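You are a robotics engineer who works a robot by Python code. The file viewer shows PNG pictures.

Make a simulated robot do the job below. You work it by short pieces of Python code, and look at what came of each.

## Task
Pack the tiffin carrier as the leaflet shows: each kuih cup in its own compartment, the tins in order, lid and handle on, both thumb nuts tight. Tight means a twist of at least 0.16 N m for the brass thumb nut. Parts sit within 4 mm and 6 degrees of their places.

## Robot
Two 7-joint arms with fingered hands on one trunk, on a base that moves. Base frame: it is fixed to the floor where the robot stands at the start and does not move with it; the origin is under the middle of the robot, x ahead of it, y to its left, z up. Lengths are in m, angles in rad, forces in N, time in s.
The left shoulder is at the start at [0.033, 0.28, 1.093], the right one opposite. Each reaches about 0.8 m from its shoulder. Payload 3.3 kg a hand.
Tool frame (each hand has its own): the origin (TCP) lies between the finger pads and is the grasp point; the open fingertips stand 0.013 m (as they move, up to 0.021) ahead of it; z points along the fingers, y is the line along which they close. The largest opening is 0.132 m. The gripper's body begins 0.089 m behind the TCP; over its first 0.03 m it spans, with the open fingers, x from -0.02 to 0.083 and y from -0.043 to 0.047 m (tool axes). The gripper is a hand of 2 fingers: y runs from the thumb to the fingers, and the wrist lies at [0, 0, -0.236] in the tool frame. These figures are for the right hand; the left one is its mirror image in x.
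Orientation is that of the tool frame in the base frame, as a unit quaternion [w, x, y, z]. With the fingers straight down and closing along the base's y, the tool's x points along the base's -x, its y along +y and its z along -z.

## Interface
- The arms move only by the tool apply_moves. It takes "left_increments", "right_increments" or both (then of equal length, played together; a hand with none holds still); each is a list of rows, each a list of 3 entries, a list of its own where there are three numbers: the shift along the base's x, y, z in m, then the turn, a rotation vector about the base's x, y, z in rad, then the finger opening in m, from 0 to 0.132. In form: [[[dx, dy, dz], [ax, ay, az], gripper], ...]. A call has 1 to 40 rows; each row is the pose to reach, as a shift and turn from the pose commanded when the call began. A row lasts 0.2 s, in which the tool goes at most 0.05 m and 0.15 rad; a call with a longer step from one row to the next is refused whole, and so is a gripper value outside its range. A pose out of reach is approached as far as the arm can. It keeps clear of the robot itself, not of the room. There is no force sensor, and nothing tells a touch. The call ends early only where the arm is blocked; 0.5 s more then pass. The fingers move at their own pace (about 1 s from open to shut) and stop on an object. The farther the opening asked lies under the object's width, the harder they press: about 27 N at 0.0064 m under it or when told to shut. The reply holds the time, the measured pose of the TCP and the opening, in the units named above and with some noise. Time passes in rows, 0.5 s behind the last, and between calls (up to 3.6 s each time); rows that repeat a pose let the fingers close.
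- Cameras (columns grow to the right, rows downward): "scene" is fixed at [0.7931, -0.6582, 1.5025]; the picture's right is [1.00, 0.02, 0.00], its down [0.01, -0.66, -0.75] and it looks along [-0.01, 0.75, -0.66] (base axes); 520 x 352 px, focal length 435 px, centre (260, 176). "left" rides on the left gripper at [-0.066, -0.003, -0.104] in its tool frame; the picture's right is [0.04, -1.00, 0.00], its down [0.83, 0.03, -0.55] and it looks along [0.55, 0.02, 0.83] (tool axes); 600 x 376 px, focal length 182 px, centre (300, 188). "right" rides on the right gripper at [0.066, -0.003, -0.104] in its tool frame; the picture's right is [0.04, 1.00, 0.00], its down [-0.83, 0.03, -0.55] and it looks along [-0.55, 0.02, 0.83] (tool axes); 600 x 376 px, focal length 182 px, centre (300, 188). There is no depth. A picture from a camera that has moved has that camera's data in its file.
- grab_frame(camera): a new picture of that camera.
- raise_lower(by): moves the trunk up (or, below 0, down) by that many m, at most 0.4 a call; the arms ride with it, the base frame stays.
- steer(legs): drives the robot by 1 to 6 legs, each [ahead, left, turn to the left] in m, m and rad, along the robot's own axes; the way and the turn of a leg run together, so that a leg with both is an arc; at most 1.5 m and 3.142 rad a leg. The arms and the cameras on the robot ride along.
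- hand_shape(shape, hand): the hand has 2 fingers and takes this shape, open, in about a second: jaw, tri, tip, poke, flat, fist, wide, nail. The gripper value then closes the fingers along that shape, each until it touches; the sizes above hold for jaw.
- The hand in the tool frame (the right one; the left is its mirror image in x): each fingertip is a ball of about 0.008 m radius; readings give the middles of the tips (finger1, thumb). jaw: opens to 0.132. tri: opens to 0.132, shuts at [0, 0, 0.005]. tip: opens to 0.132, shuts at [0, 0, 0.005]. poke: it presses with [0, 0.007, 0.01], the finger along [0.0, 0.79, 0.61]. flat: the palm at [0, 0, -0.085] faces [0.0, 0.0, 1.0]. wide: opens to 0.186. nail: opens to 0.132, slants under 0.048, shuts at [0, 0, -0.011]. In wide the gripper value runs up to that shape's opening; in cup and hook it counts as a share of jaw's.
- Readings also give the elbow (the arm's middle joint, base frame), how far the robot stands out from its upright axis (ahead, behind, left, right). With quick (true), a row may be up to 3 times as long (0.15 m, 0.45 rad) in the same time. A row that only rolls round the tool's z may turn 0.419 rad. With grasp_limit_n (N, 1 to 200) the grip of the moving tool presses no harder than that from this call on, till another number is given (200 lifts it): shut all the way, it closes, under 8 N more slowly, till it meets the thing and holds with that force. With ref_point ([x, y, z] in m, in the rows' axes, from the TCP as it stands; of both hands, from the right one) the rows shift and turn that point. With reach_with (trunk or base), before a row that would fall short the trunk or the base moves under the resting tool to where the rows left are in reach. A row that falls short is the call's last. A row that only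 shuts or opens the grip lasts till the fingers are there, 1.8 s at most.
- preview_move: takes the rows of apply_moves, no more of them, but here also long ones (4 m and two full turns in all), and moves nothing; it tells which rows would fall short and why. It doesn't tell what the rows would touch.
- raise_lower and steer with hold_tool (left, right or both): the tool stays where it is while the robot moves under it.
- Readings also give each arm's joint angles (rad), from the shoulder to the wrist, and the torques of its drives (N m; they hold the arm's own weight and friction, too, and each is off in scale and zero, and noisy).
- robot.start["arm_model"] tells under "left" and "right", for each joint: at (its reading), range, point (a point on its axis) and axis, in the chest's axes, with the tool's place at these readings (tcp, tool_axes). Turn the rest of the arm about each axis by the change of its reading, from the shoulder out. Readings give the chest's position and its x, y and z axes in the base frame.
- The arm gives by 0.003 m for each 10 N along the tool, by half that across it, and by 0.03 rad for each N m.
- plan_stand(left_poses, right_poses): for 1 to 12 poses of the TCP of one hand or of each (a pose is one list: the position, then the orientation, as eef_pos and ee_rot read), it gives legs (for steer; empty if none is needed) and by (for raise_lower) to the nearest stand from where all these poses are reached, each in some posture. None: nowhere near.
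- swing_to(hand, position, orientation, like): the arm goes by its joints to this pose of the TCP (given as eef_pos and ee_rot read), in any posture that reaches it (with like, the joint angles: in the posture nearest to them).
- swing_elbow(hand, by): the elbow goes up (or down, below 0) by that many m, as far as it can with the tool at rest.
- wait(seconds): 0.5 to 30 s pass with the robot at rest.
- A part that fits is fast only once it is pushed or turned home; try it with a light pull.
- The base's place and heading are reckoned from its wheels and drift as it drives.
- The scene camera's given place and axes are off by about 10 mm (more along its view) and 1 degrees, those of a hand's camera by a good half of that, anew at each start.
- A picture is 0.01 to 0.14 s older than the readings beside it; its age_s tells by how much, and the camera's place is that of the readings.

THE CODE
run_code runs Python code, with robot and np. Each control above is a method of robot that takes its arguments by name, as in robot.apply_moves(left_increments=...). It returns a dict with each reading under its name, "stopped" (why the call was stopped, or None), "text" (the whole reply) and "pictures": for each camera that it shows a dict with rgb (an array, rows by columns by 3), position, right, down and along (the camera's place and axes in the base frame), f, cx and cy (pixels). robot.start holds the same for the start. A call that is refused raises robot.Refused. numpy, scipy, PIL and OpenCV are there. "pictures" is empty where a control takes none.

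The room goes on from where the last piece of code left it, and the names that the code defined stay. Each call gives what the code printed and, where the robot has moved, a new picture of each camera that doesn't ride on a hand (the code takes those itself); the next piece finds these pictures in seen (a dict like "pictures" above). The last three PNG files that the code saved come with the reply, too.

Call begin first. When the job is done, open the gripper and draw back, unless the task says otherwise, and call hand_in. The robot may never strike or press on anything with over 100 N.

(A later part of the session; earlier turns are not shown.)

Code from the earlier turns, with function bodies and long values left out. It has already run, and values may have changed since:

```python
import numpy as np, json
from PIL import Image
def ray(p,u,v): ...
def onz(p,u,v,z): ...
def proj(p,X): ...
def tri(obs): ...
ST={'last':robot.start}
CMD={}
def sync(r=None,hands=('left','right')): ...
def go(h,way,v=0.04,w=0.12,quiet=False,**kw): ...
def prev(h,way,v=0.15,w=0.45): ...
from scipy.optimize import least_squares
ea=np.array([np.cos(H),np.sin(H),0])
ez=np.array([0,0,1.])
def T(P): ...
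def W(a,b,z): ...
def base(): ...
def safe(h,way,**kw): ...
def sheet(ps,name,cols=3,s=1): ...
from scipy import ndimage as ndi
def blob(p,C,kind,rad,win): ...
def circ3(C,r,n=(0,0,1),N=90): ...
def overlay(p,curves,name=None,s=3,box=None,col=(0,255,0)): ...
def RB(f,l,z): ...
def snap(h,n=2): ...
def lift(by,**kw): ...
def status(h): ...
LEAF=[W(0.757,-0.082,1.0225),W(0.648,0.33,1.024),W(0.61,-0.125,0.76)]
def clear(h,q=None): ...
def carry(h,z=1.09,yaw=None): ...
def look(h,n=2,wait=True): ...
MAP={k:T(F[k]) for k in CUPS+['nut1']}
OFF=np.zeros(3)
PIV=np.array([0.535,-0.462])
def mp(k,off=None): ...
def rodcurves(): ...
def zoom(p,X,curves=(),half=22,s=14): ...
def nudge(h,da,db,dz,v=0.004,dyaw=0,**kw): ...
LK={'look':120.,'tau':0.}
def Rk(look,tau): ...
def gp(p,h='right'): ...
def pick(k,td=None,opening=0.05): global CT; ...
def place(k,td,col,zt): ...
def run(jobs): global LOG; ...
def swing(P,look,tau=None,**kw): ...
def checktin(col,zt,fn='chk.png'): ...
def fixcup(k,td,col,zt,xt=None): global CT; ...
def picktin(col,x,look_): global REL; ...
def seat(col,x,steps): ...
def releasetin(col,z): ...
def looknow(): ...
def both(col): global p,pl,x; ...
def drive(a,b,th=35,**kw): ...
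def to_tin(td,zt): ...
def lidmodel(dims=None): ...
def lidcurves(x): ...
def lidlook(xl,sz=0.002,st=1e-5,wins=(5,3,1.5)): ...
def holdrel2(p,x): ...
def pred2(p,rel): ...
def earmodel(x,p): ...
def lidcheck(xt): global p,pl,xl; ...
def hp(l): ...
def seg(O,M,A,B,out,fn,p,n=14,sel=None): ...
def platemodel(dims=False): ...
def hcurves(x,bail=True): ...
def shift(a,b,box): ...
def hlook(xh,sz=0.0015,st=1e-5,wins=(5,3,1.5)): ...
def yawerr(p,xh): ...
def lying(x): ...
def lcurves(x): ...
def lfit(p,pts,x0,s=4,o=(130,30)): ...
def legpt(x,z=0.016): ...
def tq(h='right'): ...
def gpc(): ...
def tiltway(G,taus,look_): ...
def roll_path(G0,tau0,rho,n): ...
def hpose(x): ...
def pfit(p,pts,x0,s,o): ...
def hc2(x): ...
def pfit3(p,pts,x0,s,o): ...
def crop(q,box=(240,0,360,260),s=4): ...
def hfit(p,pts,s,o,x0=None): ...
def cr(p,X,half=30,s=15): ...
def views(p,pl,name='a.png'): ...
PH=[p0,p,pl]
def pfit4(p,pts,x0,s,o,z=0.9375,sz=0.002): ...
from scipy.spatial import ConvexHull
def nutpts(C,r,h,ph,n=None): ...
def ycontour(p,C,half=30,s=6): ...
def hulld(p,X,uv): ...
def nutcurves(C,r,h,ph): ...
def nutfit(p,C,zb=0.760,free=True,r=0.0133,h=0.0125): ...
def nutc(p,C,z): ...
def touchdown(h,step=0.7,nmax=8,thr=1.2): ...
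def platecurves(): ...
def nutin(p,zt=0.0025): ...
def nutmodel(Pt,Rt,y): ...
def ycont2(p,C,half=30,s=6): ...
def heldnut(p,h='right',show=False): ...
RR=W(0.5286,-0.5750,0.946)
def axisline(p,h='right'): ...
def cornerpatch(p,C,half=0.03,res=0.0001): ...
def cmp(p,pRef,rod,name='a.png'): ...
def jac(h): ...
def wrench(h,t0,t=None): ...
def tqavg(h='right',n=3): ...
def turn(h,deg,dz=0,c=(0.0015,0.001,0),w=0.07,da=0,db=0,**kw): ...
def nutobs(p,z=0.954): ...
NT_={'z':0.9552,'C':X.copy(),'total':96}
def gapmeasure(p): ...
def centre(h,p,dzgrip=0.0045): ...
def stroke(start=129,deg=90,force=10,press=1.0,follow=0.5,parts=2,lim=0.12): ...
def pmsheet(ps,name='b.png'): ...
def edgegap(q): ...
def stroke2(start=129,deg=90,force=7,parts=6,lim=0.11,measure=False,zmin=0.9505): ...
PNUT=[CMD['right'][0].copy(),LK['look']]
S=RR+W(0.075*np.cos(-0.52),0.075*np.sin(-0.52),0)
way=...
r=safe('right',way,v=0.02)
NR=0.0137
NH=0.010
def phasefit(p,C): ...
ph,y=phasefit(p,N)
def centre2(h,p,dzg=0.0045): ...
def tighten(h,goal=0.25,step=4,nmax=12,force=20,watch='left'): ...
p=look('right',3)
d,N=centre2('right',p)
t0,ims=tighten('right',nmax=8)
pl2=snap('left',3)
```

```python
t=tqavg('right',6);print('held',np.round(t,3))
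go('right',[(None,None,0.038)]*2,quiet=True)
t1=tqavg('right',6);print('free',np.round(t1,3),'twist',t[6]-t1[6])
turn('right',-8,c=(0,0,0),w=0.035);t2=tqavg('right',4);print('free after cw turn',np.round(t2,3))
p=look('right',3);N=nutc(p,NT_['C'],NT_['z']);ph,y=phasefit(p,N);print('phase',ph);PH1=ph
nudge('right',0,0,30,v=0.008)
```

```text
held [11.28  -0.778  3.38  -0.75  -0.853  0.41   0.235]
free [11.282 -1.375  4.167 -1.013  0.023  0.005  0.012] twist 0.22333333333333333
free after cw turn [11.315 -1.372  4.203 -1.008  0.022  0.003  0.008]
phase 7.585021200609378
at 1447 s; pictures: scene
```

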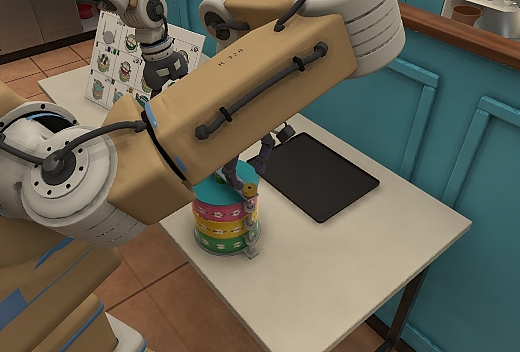

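```python
print(OFF,PIV)
def setoff(R_,L_):
    global OFF
    def r(o): return np.r_[(mp('rodR',o)-R_)[:2],(mp('rodL',o)-L_)[:2]]
    so=least_squares(r,OFF[:3]);OFF=so.x.copy();print('OFF',OFF,np.round(so.fun,4))
setoff(W(0.5283,-0.5755,0.946),W(0.538,-0.4012,0.946))
safe('left',[(CMD['left'][0]+ez*0.10,None,None)],v=0.03);carry('left')
safe('right',[(np.r_[CMD['right'][0][:2],1.09],None,None)],v=0.03)
swing(RB(0.35,-0.2,1.09),70,0)
p=look('right',3)
edge=np.array([mp([0.429,b,0.76]) for b in np.linspace(-0.797,0.5,30)]);far=np.array([mp([0.988,b,0.76]) for b in np.linspace(-0.797,0.5,30)])
leaf=np.array([mp([0.61,-0.125,0.762]),mp([0.757,-0.082,1.0225]),mp([0.648,0.33,1.024])])
overlay(p,[edge,far,leaf,circ3(mp([0.915,0.06,0.7745]),0.014)]+rodcurves(),'a.png',s=3)
```

```text
[-0.0001 -0.0223 -0.0277] [ 0.535 -0.462]
OFF [-0.0015 -0.026  -0.055 ] [ 0.0001 -0.0001 -0.0001  0.0001]
left at [0.6374 0.1109 1.0746] err mm [ 2.4  1.5 -0.4] rot err [-0.003  0.002  0.002] w 0.1318 t 1449.2
left at [0.3922 0.146  1.0894] err mm [ 2.8  1.1 -0.6] rot err [ 0.    -0.     0.001] w 0.1318 t 1452.3
right at [ 0.7774 -0.0933  1.0926] err mm [-0.5 -3.   2.6] rot err [ 0.002 -0.001  0.   ] w 0.0381 t 1453.9
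at 1456 s; pictures: scene, a.png
```

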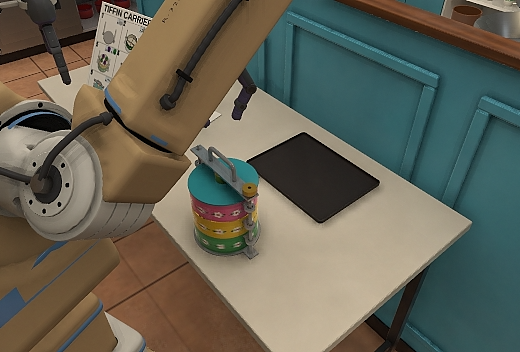

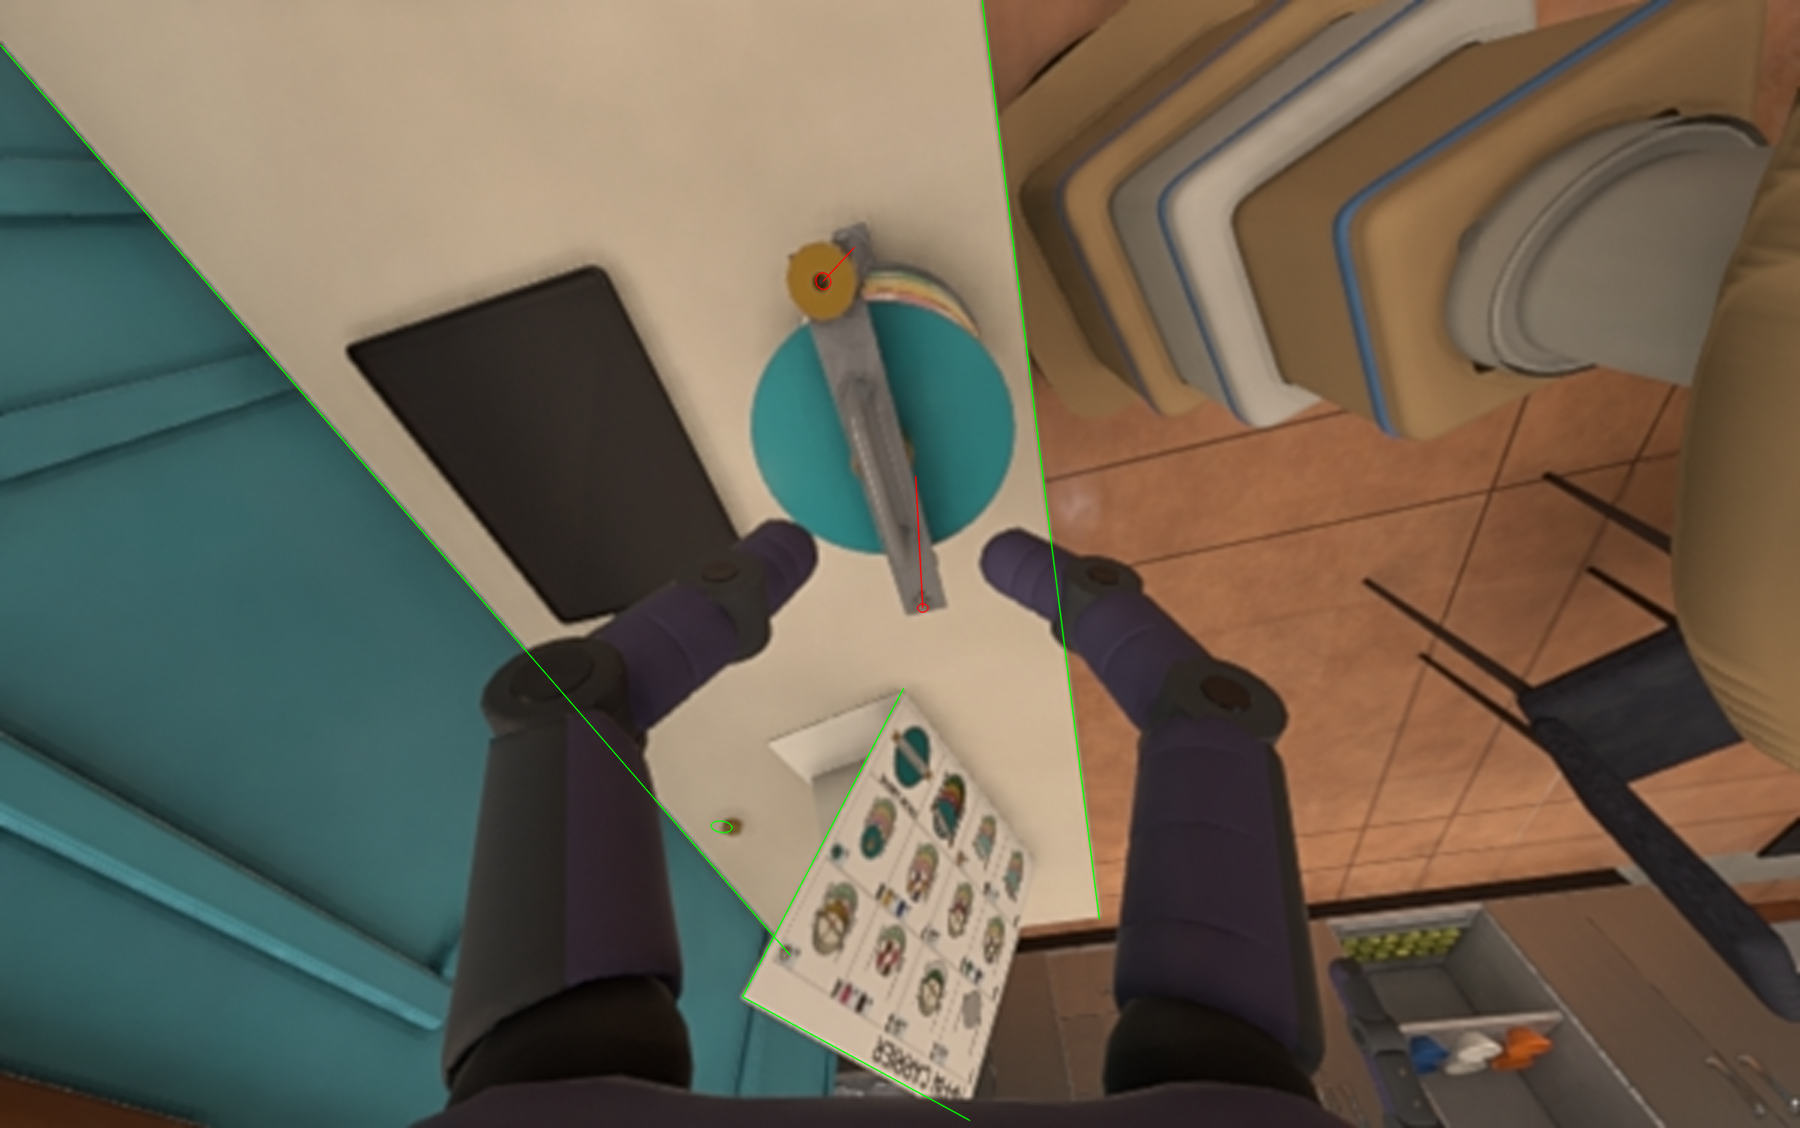

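```python
def tomap(X):
    t=T(X);d=t[:2]-PIV-OFF[:2];c,s=np.cos(-OFF[2]),np.sin(-OFF[2]);return np.r_[PIV+[c*d[0]-s*d[1],s*d[0]+c*d[1]],t[2]]
m=tomap(onz(p,731/3,827/3,0.7695));print(m);MAP['nut2']=np.r_[m[:2],0.7745]
print(ST['last']['chest position'])
drive(0.12,0.0,20)
drive(0.22,0.055,50)
print(base(),LK);status('right');status('left')
p=look('right',3)
overlay(p,[edge,far,leaf,circ3(mp('nut2'),0.014)]+rodcurves(),'a.png',s=3)
```

```text
[0.9075 0.0711 0.7695]
[0.3828, -0.2522, 1.2266]
base a,b,th [ 0.152  -0.0029] 0.273 stopped None t 1459.2
base a,b,th [0.2483 0.0474] 0.827 stopped None t 1462.2
(np.float64(0.24832513680388935), np.float64(0.04743908126565734), 0.8270000000000001) {'look': np.float64(99.38453925424255), 'tau': 0.0}
right tcp [0.6311 0.1696 1.093 ] elbow [ 0.6708 -0.0451  1.424 ] q [2.424, 0.408, -2.04, 1.944, -1.196, 0.667, 0.571] w 0.0381
left tcp [0.3406 0.4423 1.0903] elbow [0.1219 0.4644 1.4199] q [2.402, 0.417, -2.019, 1.936, -1.225, 0.649, 0.946] w 0.1318
at 1463 s; pictures: scene, a.png
```

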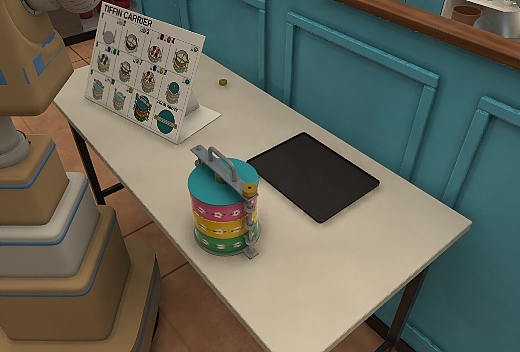

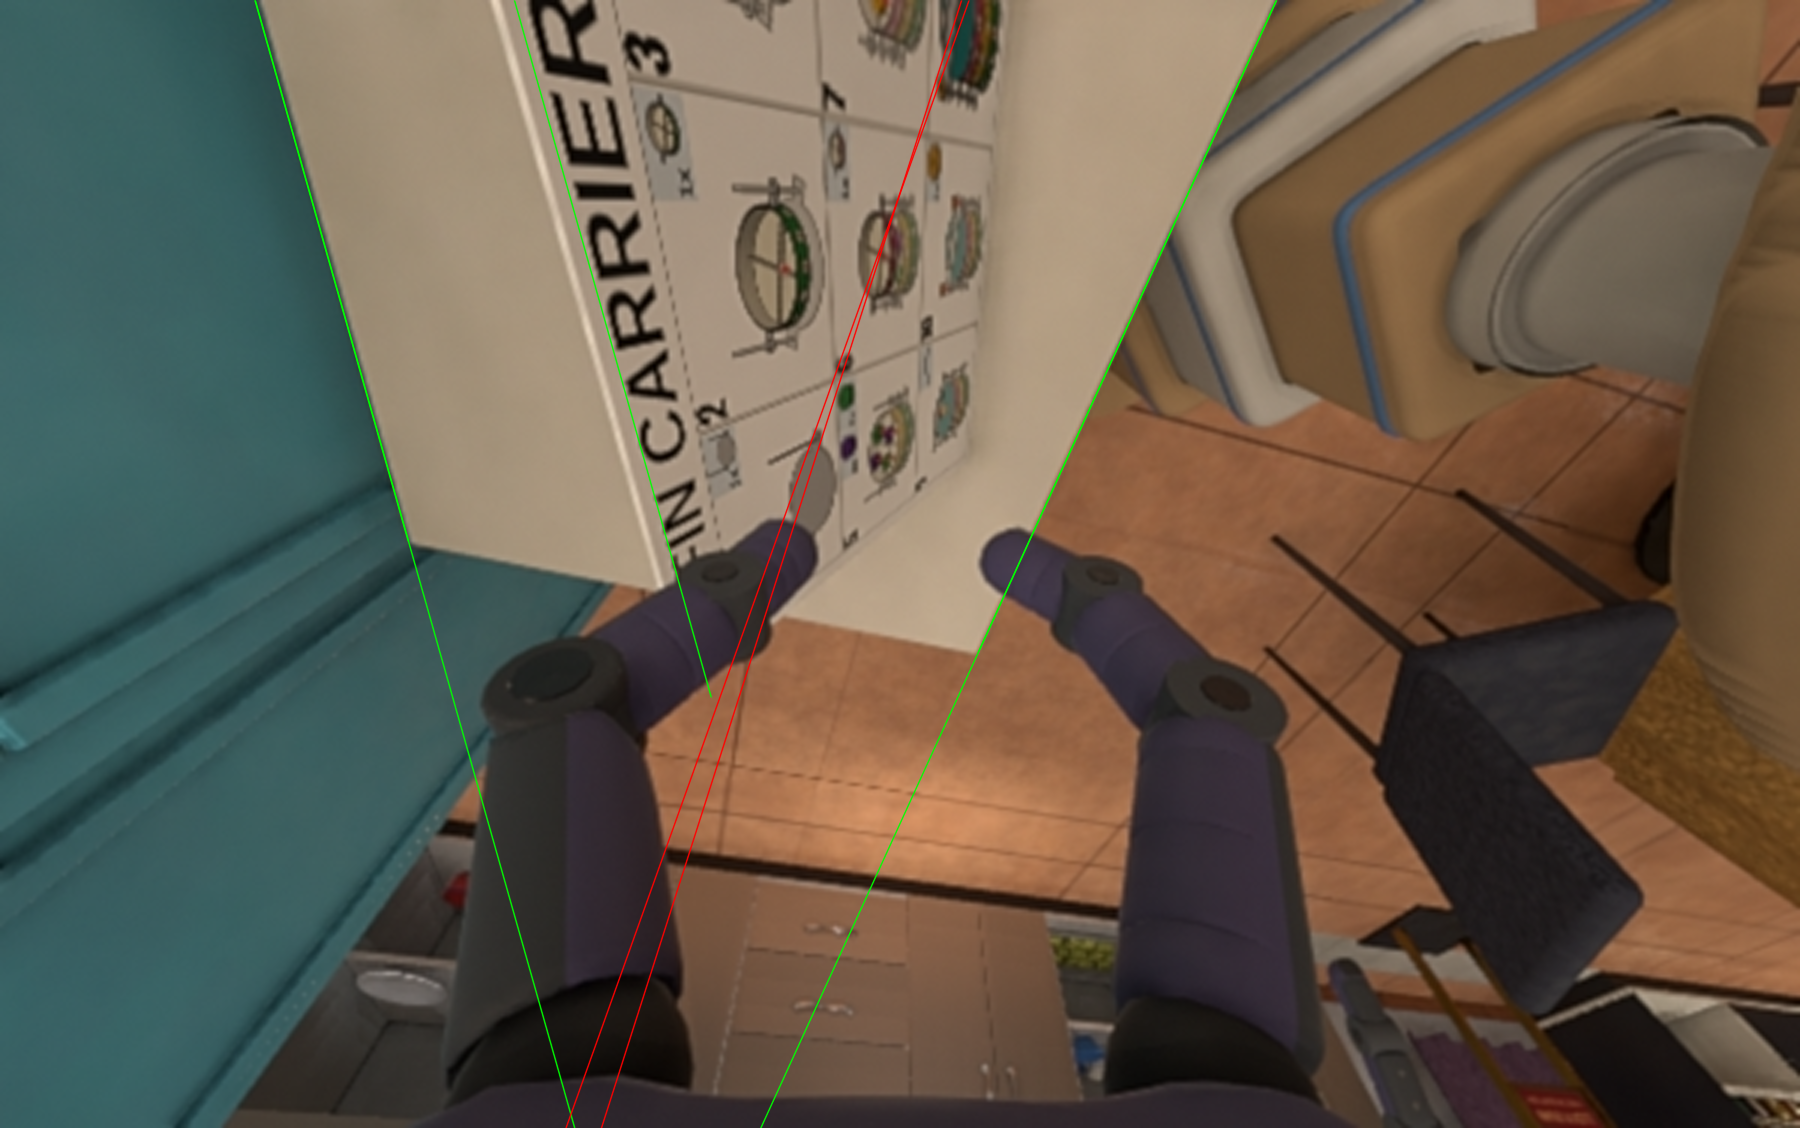

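```python
print(LEAF)
LEAF=[mp([0.757,-0.082,1.0225])+W(0.004,0,0),mp([0.648,0.33,1.024])+W(0.004,0,0),mp([0.61,-0.125,0.762])]
lift(0.09)
N2=mp('nut2');print(T(N2))
way=[(np.r_[N2[:2],1.09]*0.5+0.5*np.r_[CMD['right'][0][:2],1.12],Rk(90,0),0.04),(np.r_[N2[:2],1.075],Rk(90,0),0.04)]
r=safe('right',way,v=0.03)
if r: LK.update(look=90,tau=0)
status('right');print(clear('right'))
p=look('right',3)
overlay(p,[edge,far,leaf,circ3(mp('nut2'),0.014)],'a.png',s=3)
```

```text
[array([0.6271, 0.4319, 1.0225]), array([0.2756, 0.6729, 1.024 ]), array([0.5438, 0.3034, 0.76  ])]
chest z 1.3151 stopped None L [0.3399 0.4417 1.1801] R [0.6316 0.169  1.1818]
[0.9348 0.0238 0.7745]
right at [0.6919 0.6277 1.0748] err mm [-0.8 -0.4 -0.2] rot err [0.003 0.003 0.001] w 0.0397 t 1468.1
right tcp [0.9339 0.0241 1.0748] elbow [ 0.7437 -0.0882  1.4035] q [2.049, 0.696, -2.52, 0.962, -1.237, 0.646, -0.545] w 0.0397
{'leaf': [np.float64(0.372), np.float64(0.337), np.float64(0.185)], 'rods': [np.float64(0.447), np.float64(0.576), np.float64(0.575)]}
at 1469 s; pictures: scene, a.png
```

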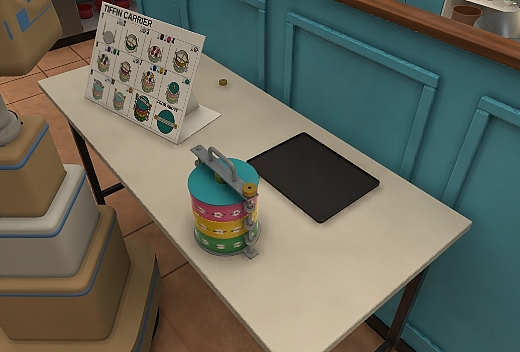

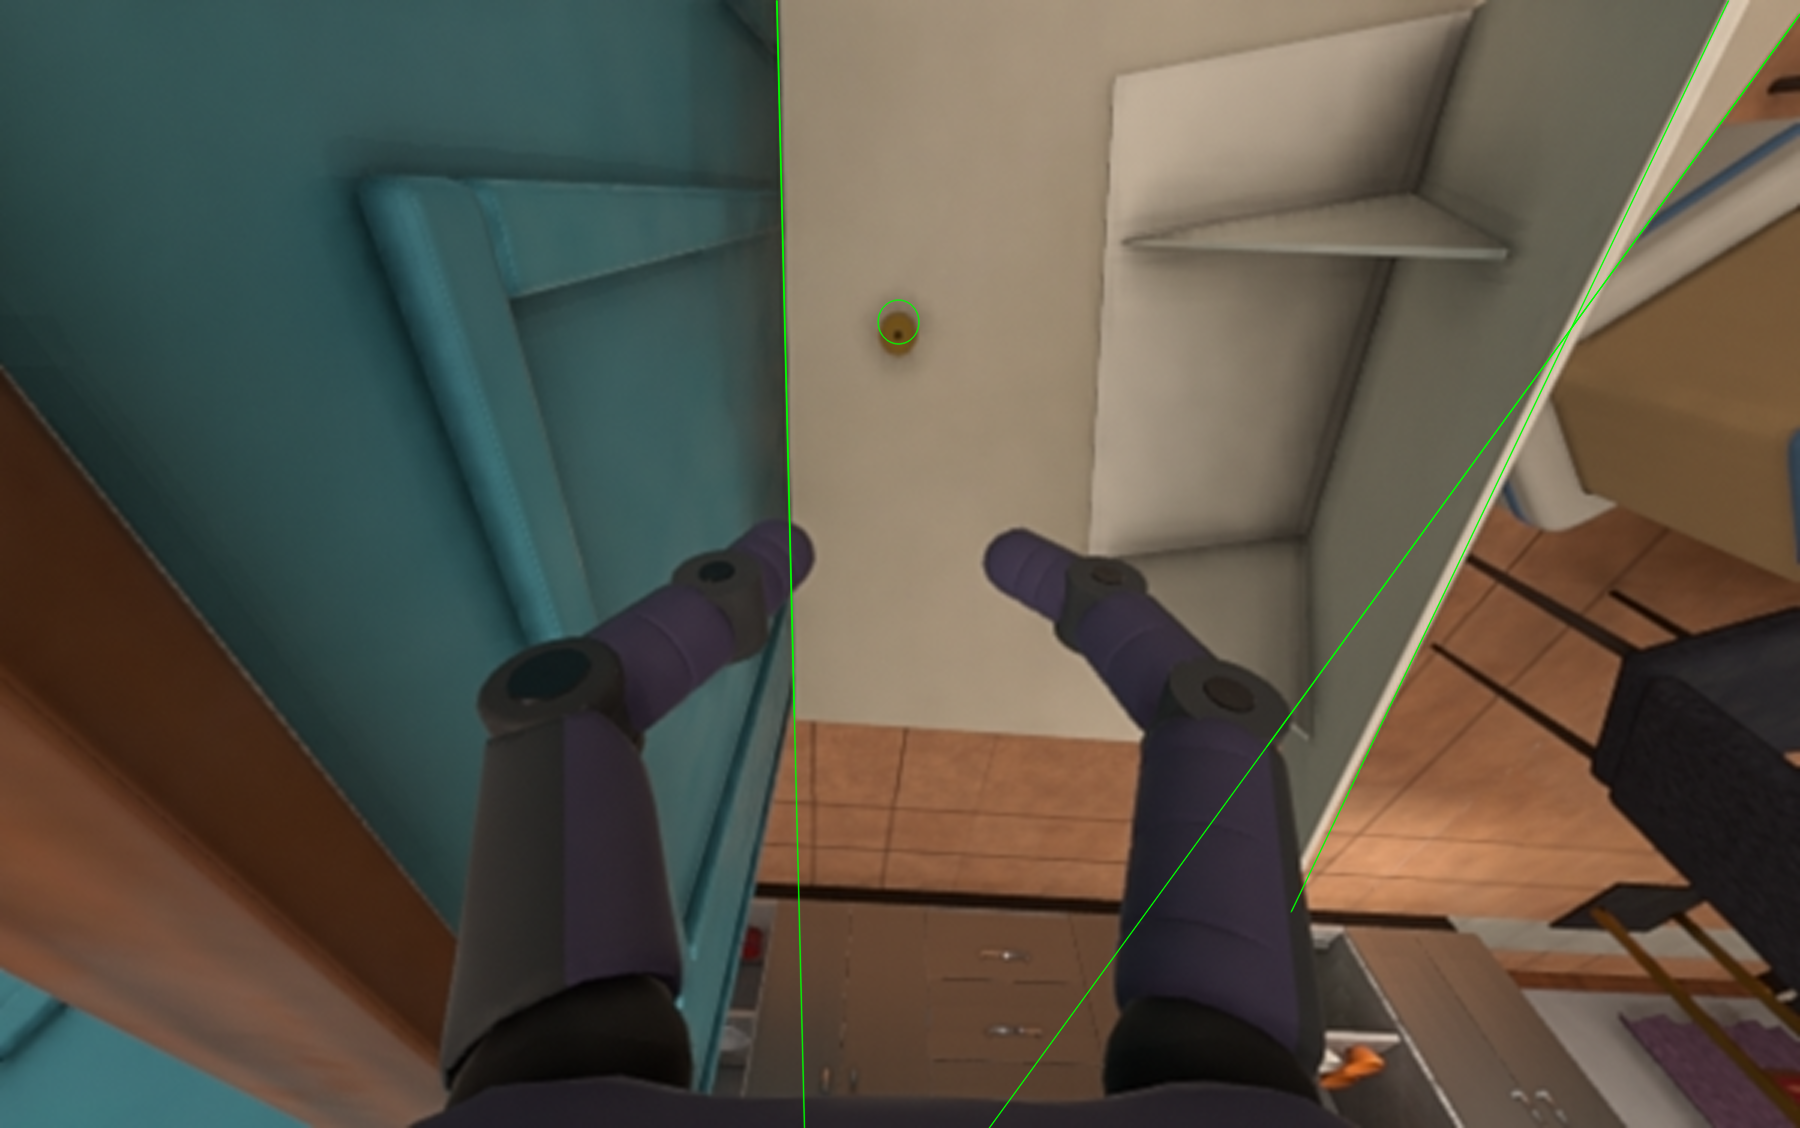

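```python
pH=p
N2,sc=blob(p,N2,'dark',0.003,0.015);print(T(N2),sc)
r=safe('right',[(np.r_[N2[:2],1.0]+W(-0.005,0,0),None,None)],v=0.02)
status('right');print(clear('right'))
p=look('right',3);pH2=p
Image.fromarray(np.hstack([crop(q,(0,0,300,376),3) for q in (pH,p)])).save('a.png')
```

```text
[0.9349 0.0322 0.7745] 16.714264
right at [0.682  0.6301 1.0004] err mm [-1.6 -1.1  0.4] rot err [0.003 0.003 0.001] w 0.0397 t 1469.9
right tcp [0.928  0.0324 1.0004] elbow [ 0.7503 -0.0855  1.3525] q [1.798, 0.749, -2.262, 0.934, -1.211, 0.443, -0.538] w 0.0397
{'leaf': [np.float64(0.331), np.float64(0.276), np.float64(0.175)], 'rods': [np.float64(0.45), np.float64(0.543), np.float64(0.566)]}
at 1470 s; pictures: scene, a.png
```

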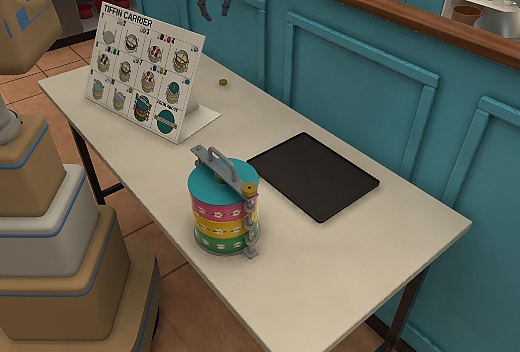

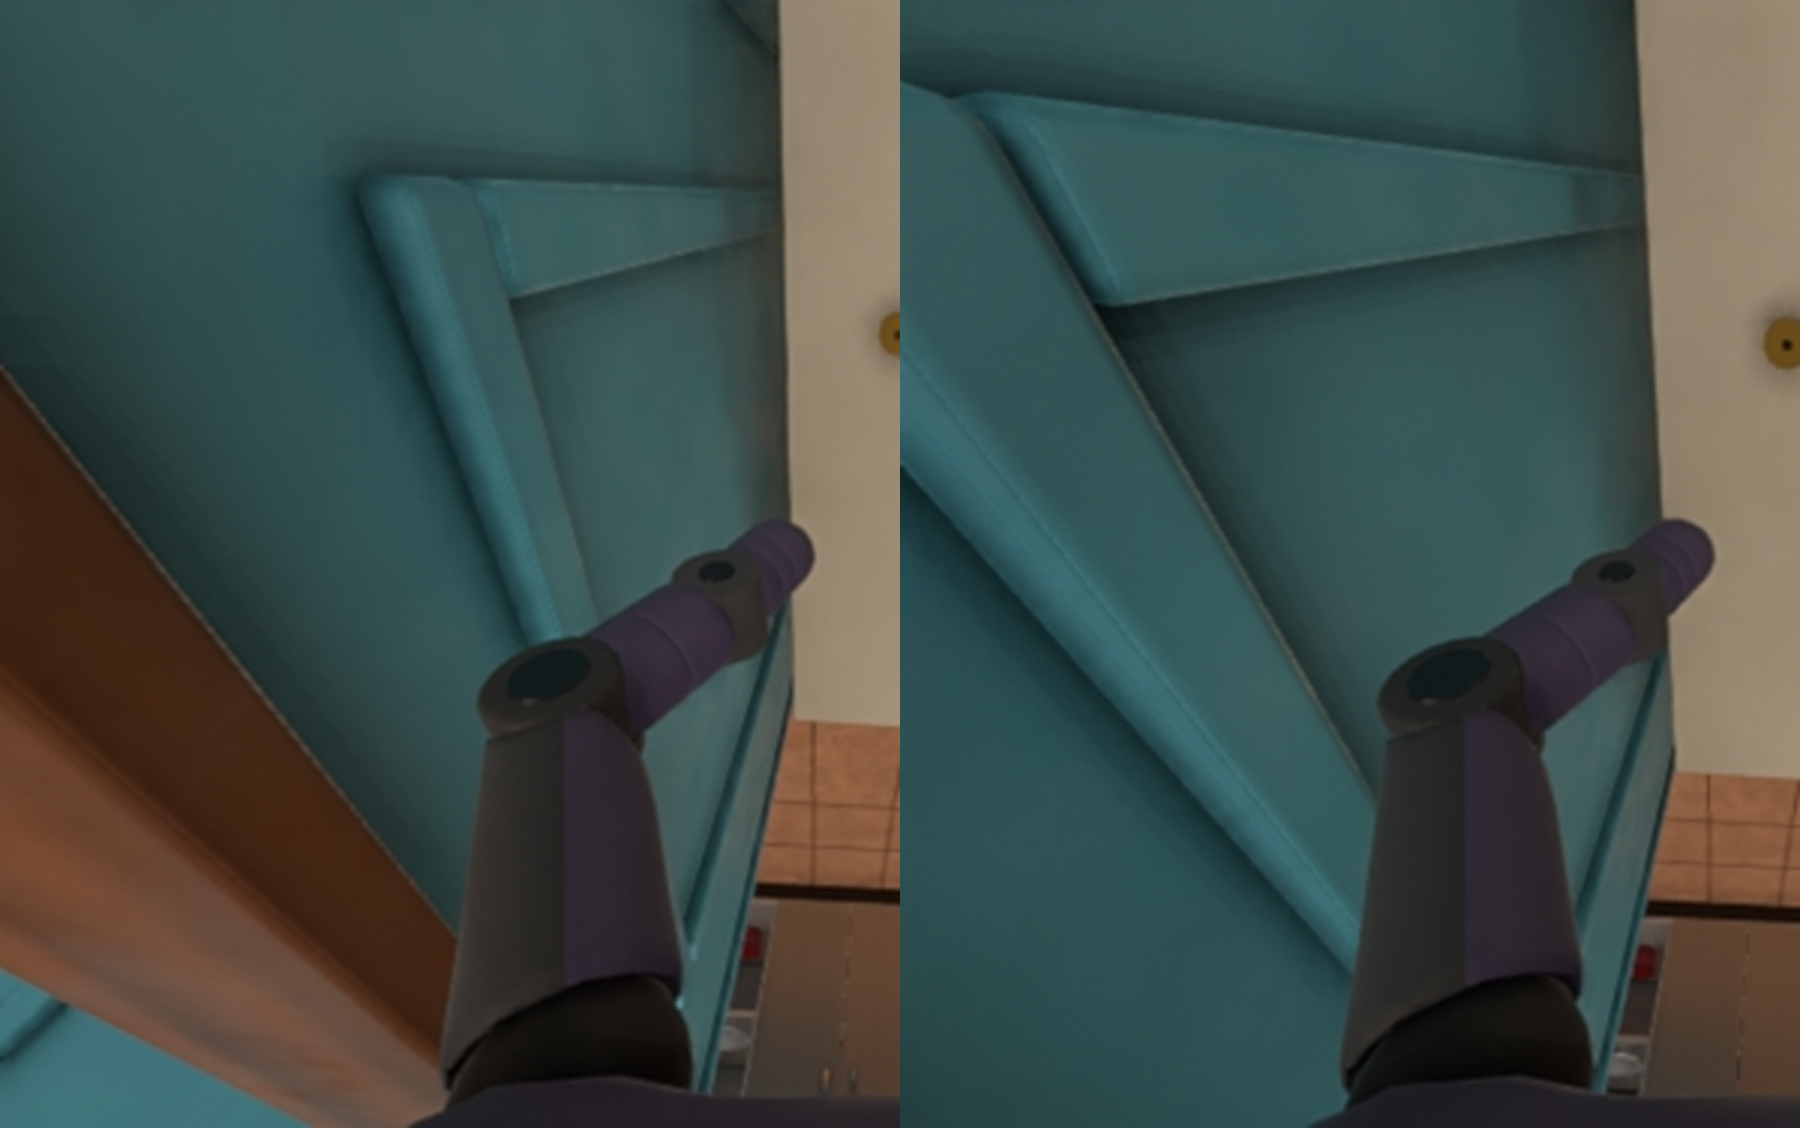

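```python
X,res=tri([(pH,512/3,299/3),(pH2,200/3,303/3)]);print('moulding',tomap(X),res)
sc_=seen['scene'];curves=[]
for uv,col in (((230/3,655/3),(255,0,0)),((200/3,870/3),(0,255,0))):
    o,d=ray(pH,*uv)
    for lat in (0.07,0.09,0.11):
        Xp=o+d*lat/(d@ea);m=tomap(Xp);print(lat,m)
        curves.append((np.array([W(m[0],b,m[2]) for b in (-0.25,-0.2)] if lat==0.07 else [W(m[0],b,m[2]) for b in ((-0.35,-0.3) if lat==0.09 else (-0.45,-0.4))]),col))
overlay(sc_,curves,'a.png',s=6,box=(280,0,520,120))
```

```text
moulding [1.0261 0.0346 0.9986] [array([-0.1, -0.4]), array([0.3, 0.7])]
0.07 [0.9796 0.0455 1.136 ]
0.09 [0.9989 0.0589 1.1238]
0.11 [1.0182 0.0724 1.1116]
0.07 [0.9786 0.0625 1.1499]
0.09 [0.9977 0.0807 1.1416]
0.11 [1.0167 0.099  1.1334]
at 1470 s; pictures: a.png
```

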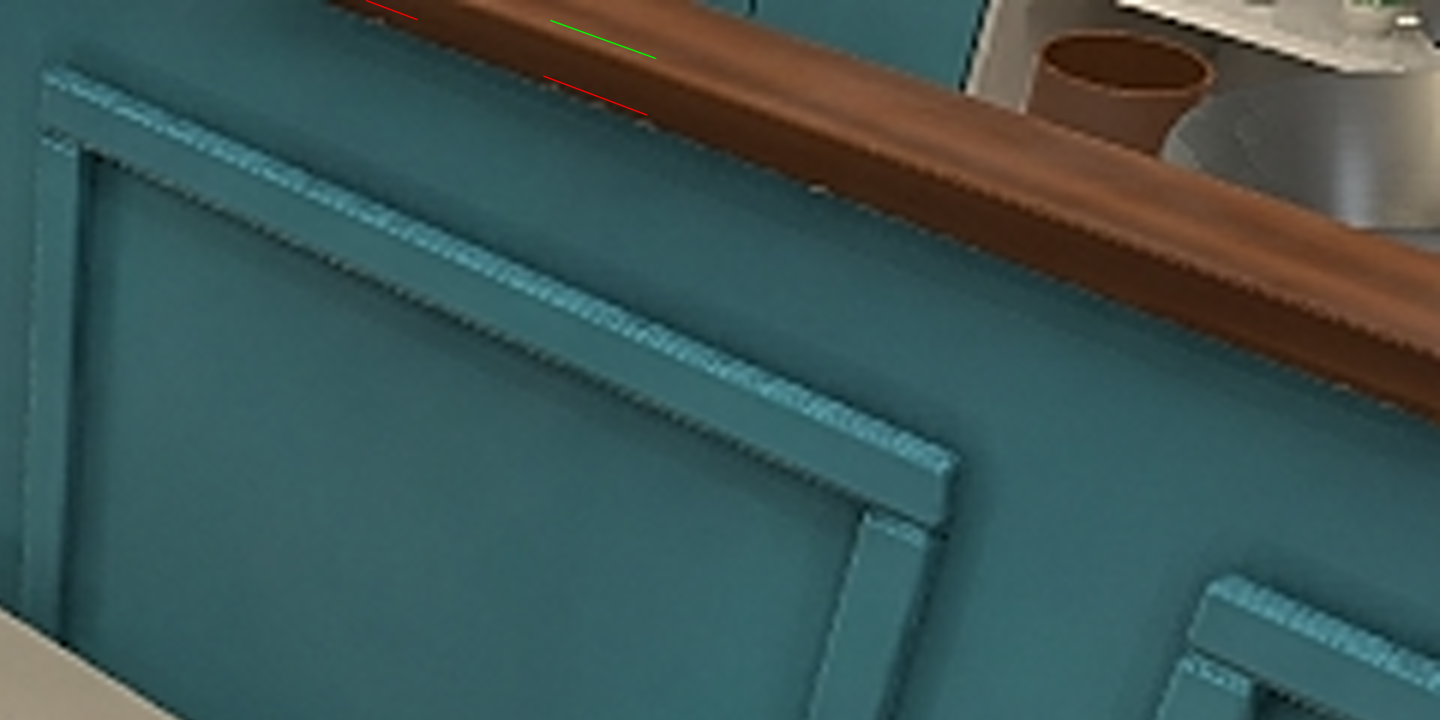

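```python
r=safe('right',[(np.r_[CMD['right'][0][:2],0.955],None,None)],v=0.02);print(clear('right'))
lift(-0.06);print(clear('right'));status('right')
lift(-0.06);print(clear('right'));status('right')
p=look('right',3)
N2,sc=blob(p,N2,'dark',0.003,0.012);print(T(N2),sc,T(gp(p)))
ph,y=phasefit(p,N2);print('phase',ph,y)
Image.fromarray(zoom(p,N2,nutcurves(N2,NR,NH,np.radians(ph)),half=30,s=14)).save('a.png');pN2=[p]
```

```text
right at [0.6838 0.631  0.9557] err mm [ 0.2 -0.2  0.7] rot err [0.001 0.002 0.001] w 0.0397 t 1471.5
{'leaf': [np.float64(0.303), np.float64(0.241), np.float64(0.176)], 'rods': [np.float64(0.449), np.float64(0.527), np.float64(0.565)]}
chest z 1.2575 stopped None L [0.3419 0.4411 1.1213] R [0.9301 0.0334 0.8956]
{'leaf': [np.float64(0.221), np.float64(0.184), np.float64(0.175)], 'rods': [np.float64(0.398), np.float64(0.473), np.float64(0.565)]}
right tcp [0.9301 0.0334 0.8956] elbow [ 0.7577 -0.0794  1.246 ] q [1.564, 0.74, -1.908, 0.731, -1.312, 0.248, -0.721] w 0.0397
chest z 1.1981 stopped None L [0.3408 0.4399 1.0625] R [0.9297 0.0321 0.8342]
{'leaf': [np.float64(0.152), np.float64(0.128), np.float64(0.175)], 'rods': [np.float64(0.355), np.float64(0.435), np.float64(0.565)]}
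right tcp [0.9297 0.0321 0.8342] elbow [ 0.7574 -0.0805  1.1727] q [1.508, 0.754, -1.686, 0.684, -1.403, 0.094, -0.806] w 0.0397
[0.9367 0.0313 0.7745] 22.391651 [0.9298 0.0318 0.8308]
phase 6.386074087835167 [0.     0.0001 0.0134 0.0096 0.1115]
at 1475 s; pictures: scene, a.png
```

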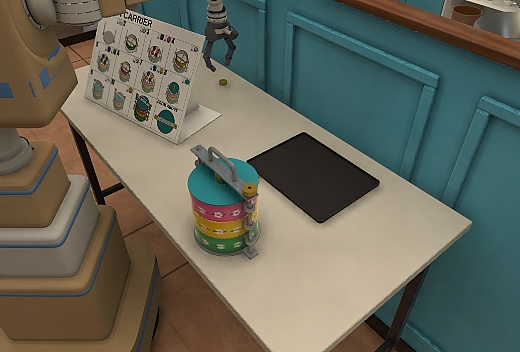

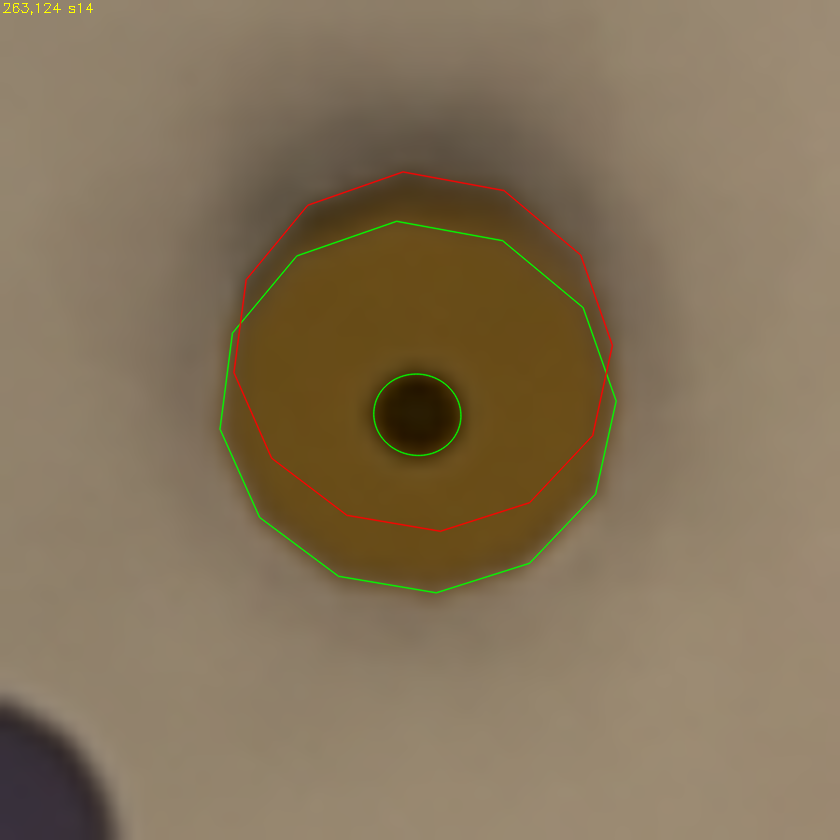

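```python
lift(0.05)
drive(0.22,0.115,61,hold_tool='right')
sync();looknow()
print(base(),LK);status('right');status('left');print(clear('right'),ST['last']['chest position'])
p=look('right',3);N2,sc=blob(p,N2,'dark',0.003,0.02);print(T(N2),sc,T(gp(p)))
overlay(p,[edge,far,leaf,circ3(N2,0.014)],'a.png',s=2)
```

```text
chest z 1.2449 stopped None L [0.3427 0.441  1.1104] R [0.9302 0.0323 0.8847]
base a,b,th [0.2495 0.1083] 1.014 stopped None t 1479.3
(np.float64(0.24953255761524276), np.float64(0.1082962265732078), 1.0140000000000002) {'look': np.float64(90.33689019665417), 'tau': 0}
right tcp [0.9285 0.0377 0.8842] elbow [ 0.7794 -0.101   1.2247] q [1.299, 1.372, -1.431, 1.26, -1.412, -0.014, -0.679] w 0.0397
left tcp [0.2672 0.5105 1.11  ] elbow [0.0539 0.5151 1.4071] q [2.246, 0.454, -1.789, 1.892, -1.464, 0.583, 0.883] w 0.1318
{'leaf': [np.float64(0.203), np.float64(0.177), np.float64(0.175)], 'rods': [np.float64(0.436), np.float64(0.46), np.float64(0.567)]} [0.1207, 0.2503, 1.2461]
[0.9356 0.0328 0.7745] 22.864403 [0.9277 0.0367 0.8792]
at 1480 s; pictures: scene, a.png
```

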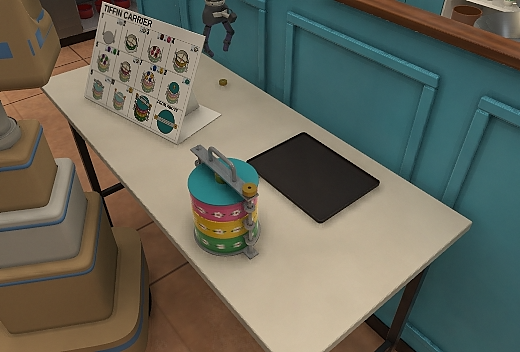

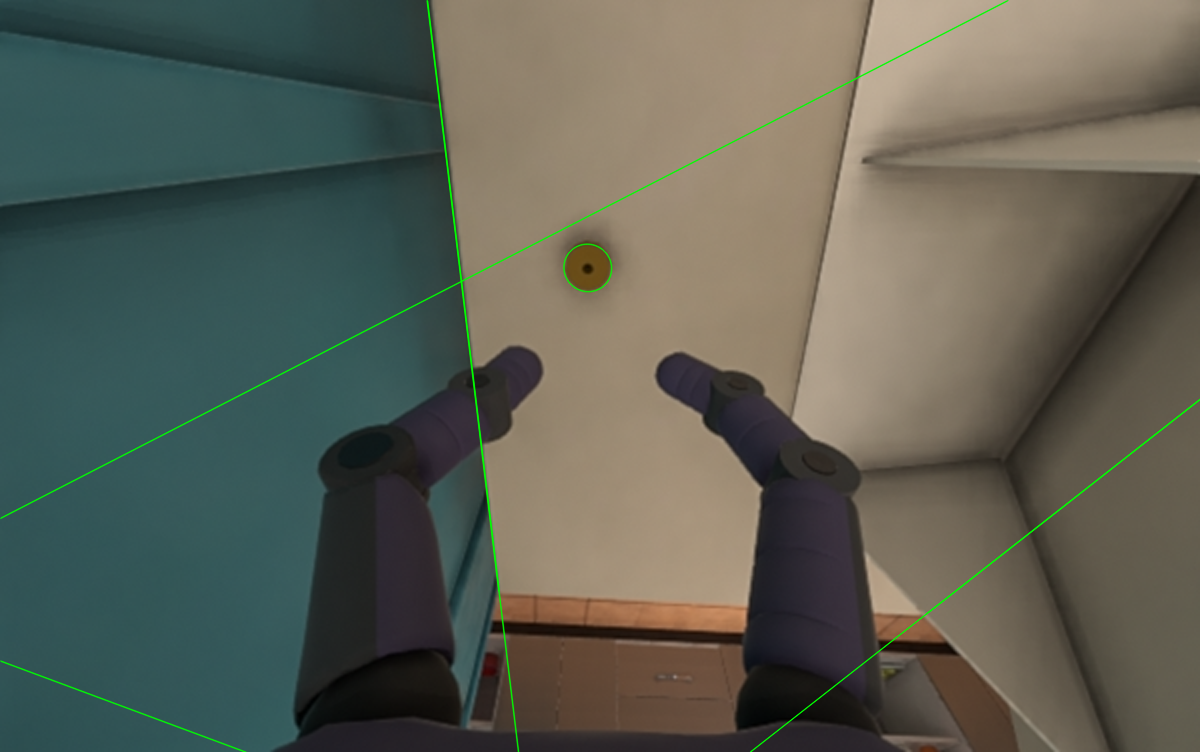

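```python
lk=(6.4+15)%30+60
r=safe('right',[(np.r_[N2[:2],0.835],Rk(lk,0),0.038)],v=0.012);LK['look']=lk
status('right');print(clear('right'),ST['last']['chest position'])
r=robot.swing_elbow(hand='right',by=0.03);ST['last']=r;print(r['stopped']);status('right');print(clear('right'))
sync(r,('right',));CMD['right'][1]=Rk(lk,0);CMD['right'][2]=0.038
print(prev('right',[(np.r_[N2[:2],0.773],None,None)])[:600])
```

```text
right at [0.6887 0.6351 0.8336] err mm [ 1.2 -0.3 -1.4] rot err [-0.001 -0.002  0.004] w 0.0383 t 1481.9
right tcp [0.9363 0.0318 0.8336] elbow [ 0.7834 -0.0865  1.2062] q [1.166, 1.3, -1.463, 1.122, -1.255, 0.024, -0.592] w 0.0383
{'leaf': [np.float64(0.183), np.float64(0.152), np.float64(0.182)], 'rods': [np.float64(0.436), np.float64(0.459), np.float64(0.57)]} [0.1209, 0.2503, 1.2461]
None
right tcp [0.9362 0.0317 0.8337] elbow [ 0.7865 -0.0836  1.2297] q [1.634, 1.295, -2.131, 1.215, -1.086, 0.18, -0.45] w 0.0383
{'leaf': [np.float64(0.206), np.float64(0.162), np.float64(0.183)], 'rods': [np.float64(0.441), np.float64(0.477), np.float64(0.57)]}
every row is in reach
right fingertips at the last pose, as now bent (base frame): [[0.665, 0.622, 0.77], [0.711, 0.65, 0.771]]
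at 1483 s; pictures: scene
```

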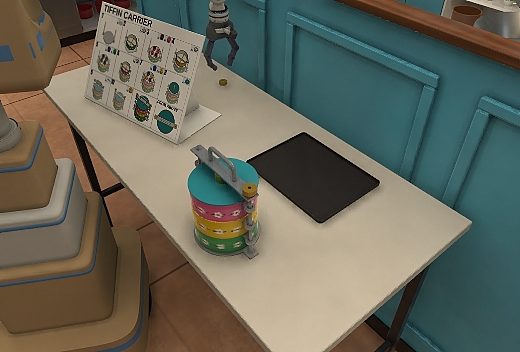

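```python
p=look('right',3);N2,sc=blob(p,N2,'dark',0.003,0.01);pN2=[p]
d=N2+ez*0.02-gp(p)
r=safe('right',[(CMD['right'][0]+d,None,None)],v=0.008);status('right');print(clear('right'))
p=look('right',3);N2,sc=blob(p,N2,'dark',0.003,0.01);pN2.append(p);print(T(N2),T(gp(p)))
ph,y=phasefit(p,N2);print('phase',ph,y)
d=N2-ez*0.001-gp(p);lk=(ph+15-5)%30+5+60
r=safe('right',[(CMD['right'][0]+np.r_[d[:2],0],Rk(lk,0),None),(CMD['right'][0]+d,None,None)],v=0.005);LK['look']=lk;print(clear('right'))
p=look('right',3);N2,sc=blob(p,N2,'dark',0.003,0.01);pN2.append(p);G=gp(p);print(lk,T(N2),T(G))
ph,y=phasefit(p,N2);print('phase',ph,y)
X,res=tri([(q,*proj(q,blob(q,N2,'dark',0.003,0.01)[0])) for q in [pH2]+pN2]);print('tri',T(X),res)
Image.fromarray(zoom(p,N2,nutcurves(N2,NR,NH,np.radians(ph))+[(G[None],(0,255,255))],half=50,s=10)).save('a.png')
```

```text
right at [0.6869 0.6375 0.8025] err mm [-1.6  2.3  2.9] rot err [-0.001 -0.002  0.004] w 0.0383 t 1485.0
right tcp [0.9365 0.0348 0.8025] elbow [ 0.7858 -0.0672  1.2154] q [1.501, 1.241, -2.133, 1.15, -0.962, 0.216, -0.424] w 0.0383
{'leaf': [np.float64(0.192), np.float64(0.145), np.float64(0.183)], 'rods': [np.float64(0.441), np.float64(0.478), np.float64(0.571)]}
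[0.936  0.0326 0.7745] [0.9357 0.0326 0.7969]
phase 5.416834294248197 [ 0.     -0.0001  0.0134  0.0096  0.6181]
right at [0.6878 0.6359 0.7792] err mm [-0.9  0.6  3. ] rot err [ 0.002 -0.001 -0.004] w 0.0383 t 1487.2
{'leaf': [np.float64(0.179), np.float64(0.134), np.float64(0.184)], 'rods': [np.float64(0.441), np.float64(0.477), np.float64(0.571)]}
80.41683429424819 [0.9361 0.0333 0.7745] [0.9368 0.0331 0.7745]
phase 5.434985911838275 [-0.     -0.0002  0.0136  0.009   0.0949]
tri [0.9358 0.0307 0.7786] [array([-0.7, -0.1]), array([ 1.5, -0.4]), array([-0.1,  0.4]), array([-0.1,  0. ])]
at 1488 s; pictures: scene, a.png
```

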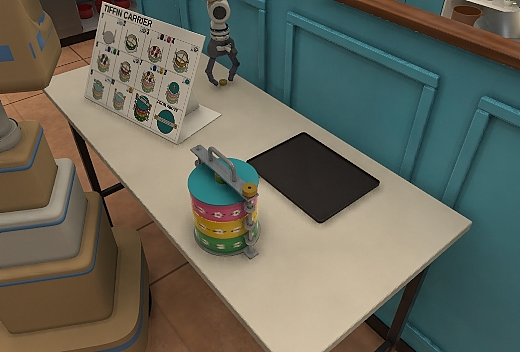

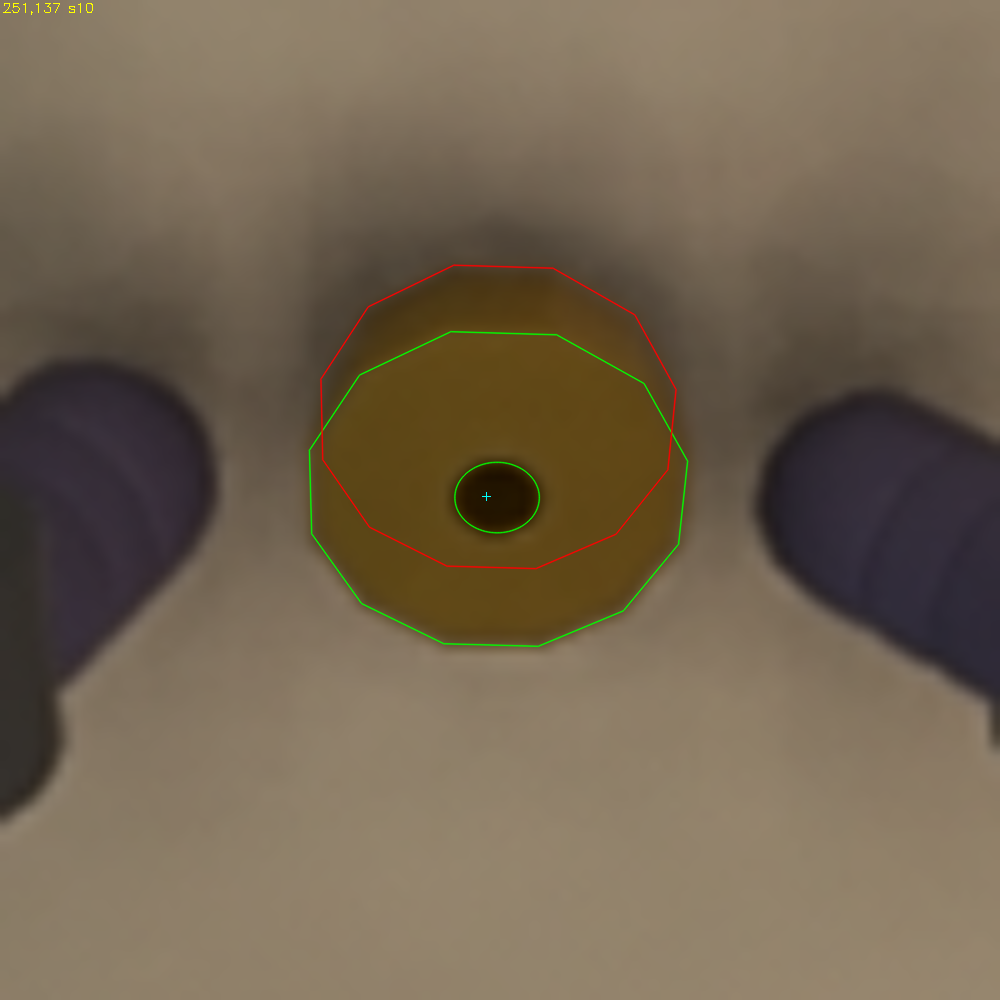

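```python
nudge('right',-0.7,0.2,-3.5,v=0.0015);print(tq())
hit=touchdown('right',0.7,7,thr=1.2);print(hit)
p=look('right',3);N2,sc=blob(p,N2,'dark',0.003,0.01);G=gp(p);print(T(N2),T(G),proj(p,N2))
Image.fromarray(zoom(p,N2,nutcurves(N2,NR,NH,np.radians(ph))+[(G[None],(0,255,255))],half=50,s=10)).save('a.png')
```

```text
[ 7.88  2.43  2.79 -1.3   0.06 -0.04  0.03]
  z 0.7720 meas 0.7753 t1 8.35
  z 0.7713 meas 0.7752 t1 7.01
  z 0.7706 meas 0.7752 t1 7.05
  z 0.7699 meas 0.7752 t1 6.43
True
[0.9352 0.0321 0.7745] [0.9352 0.0328 0.768 ] [299.4856 191.0491]
at 1491 s; pictures: scene, a.png
```

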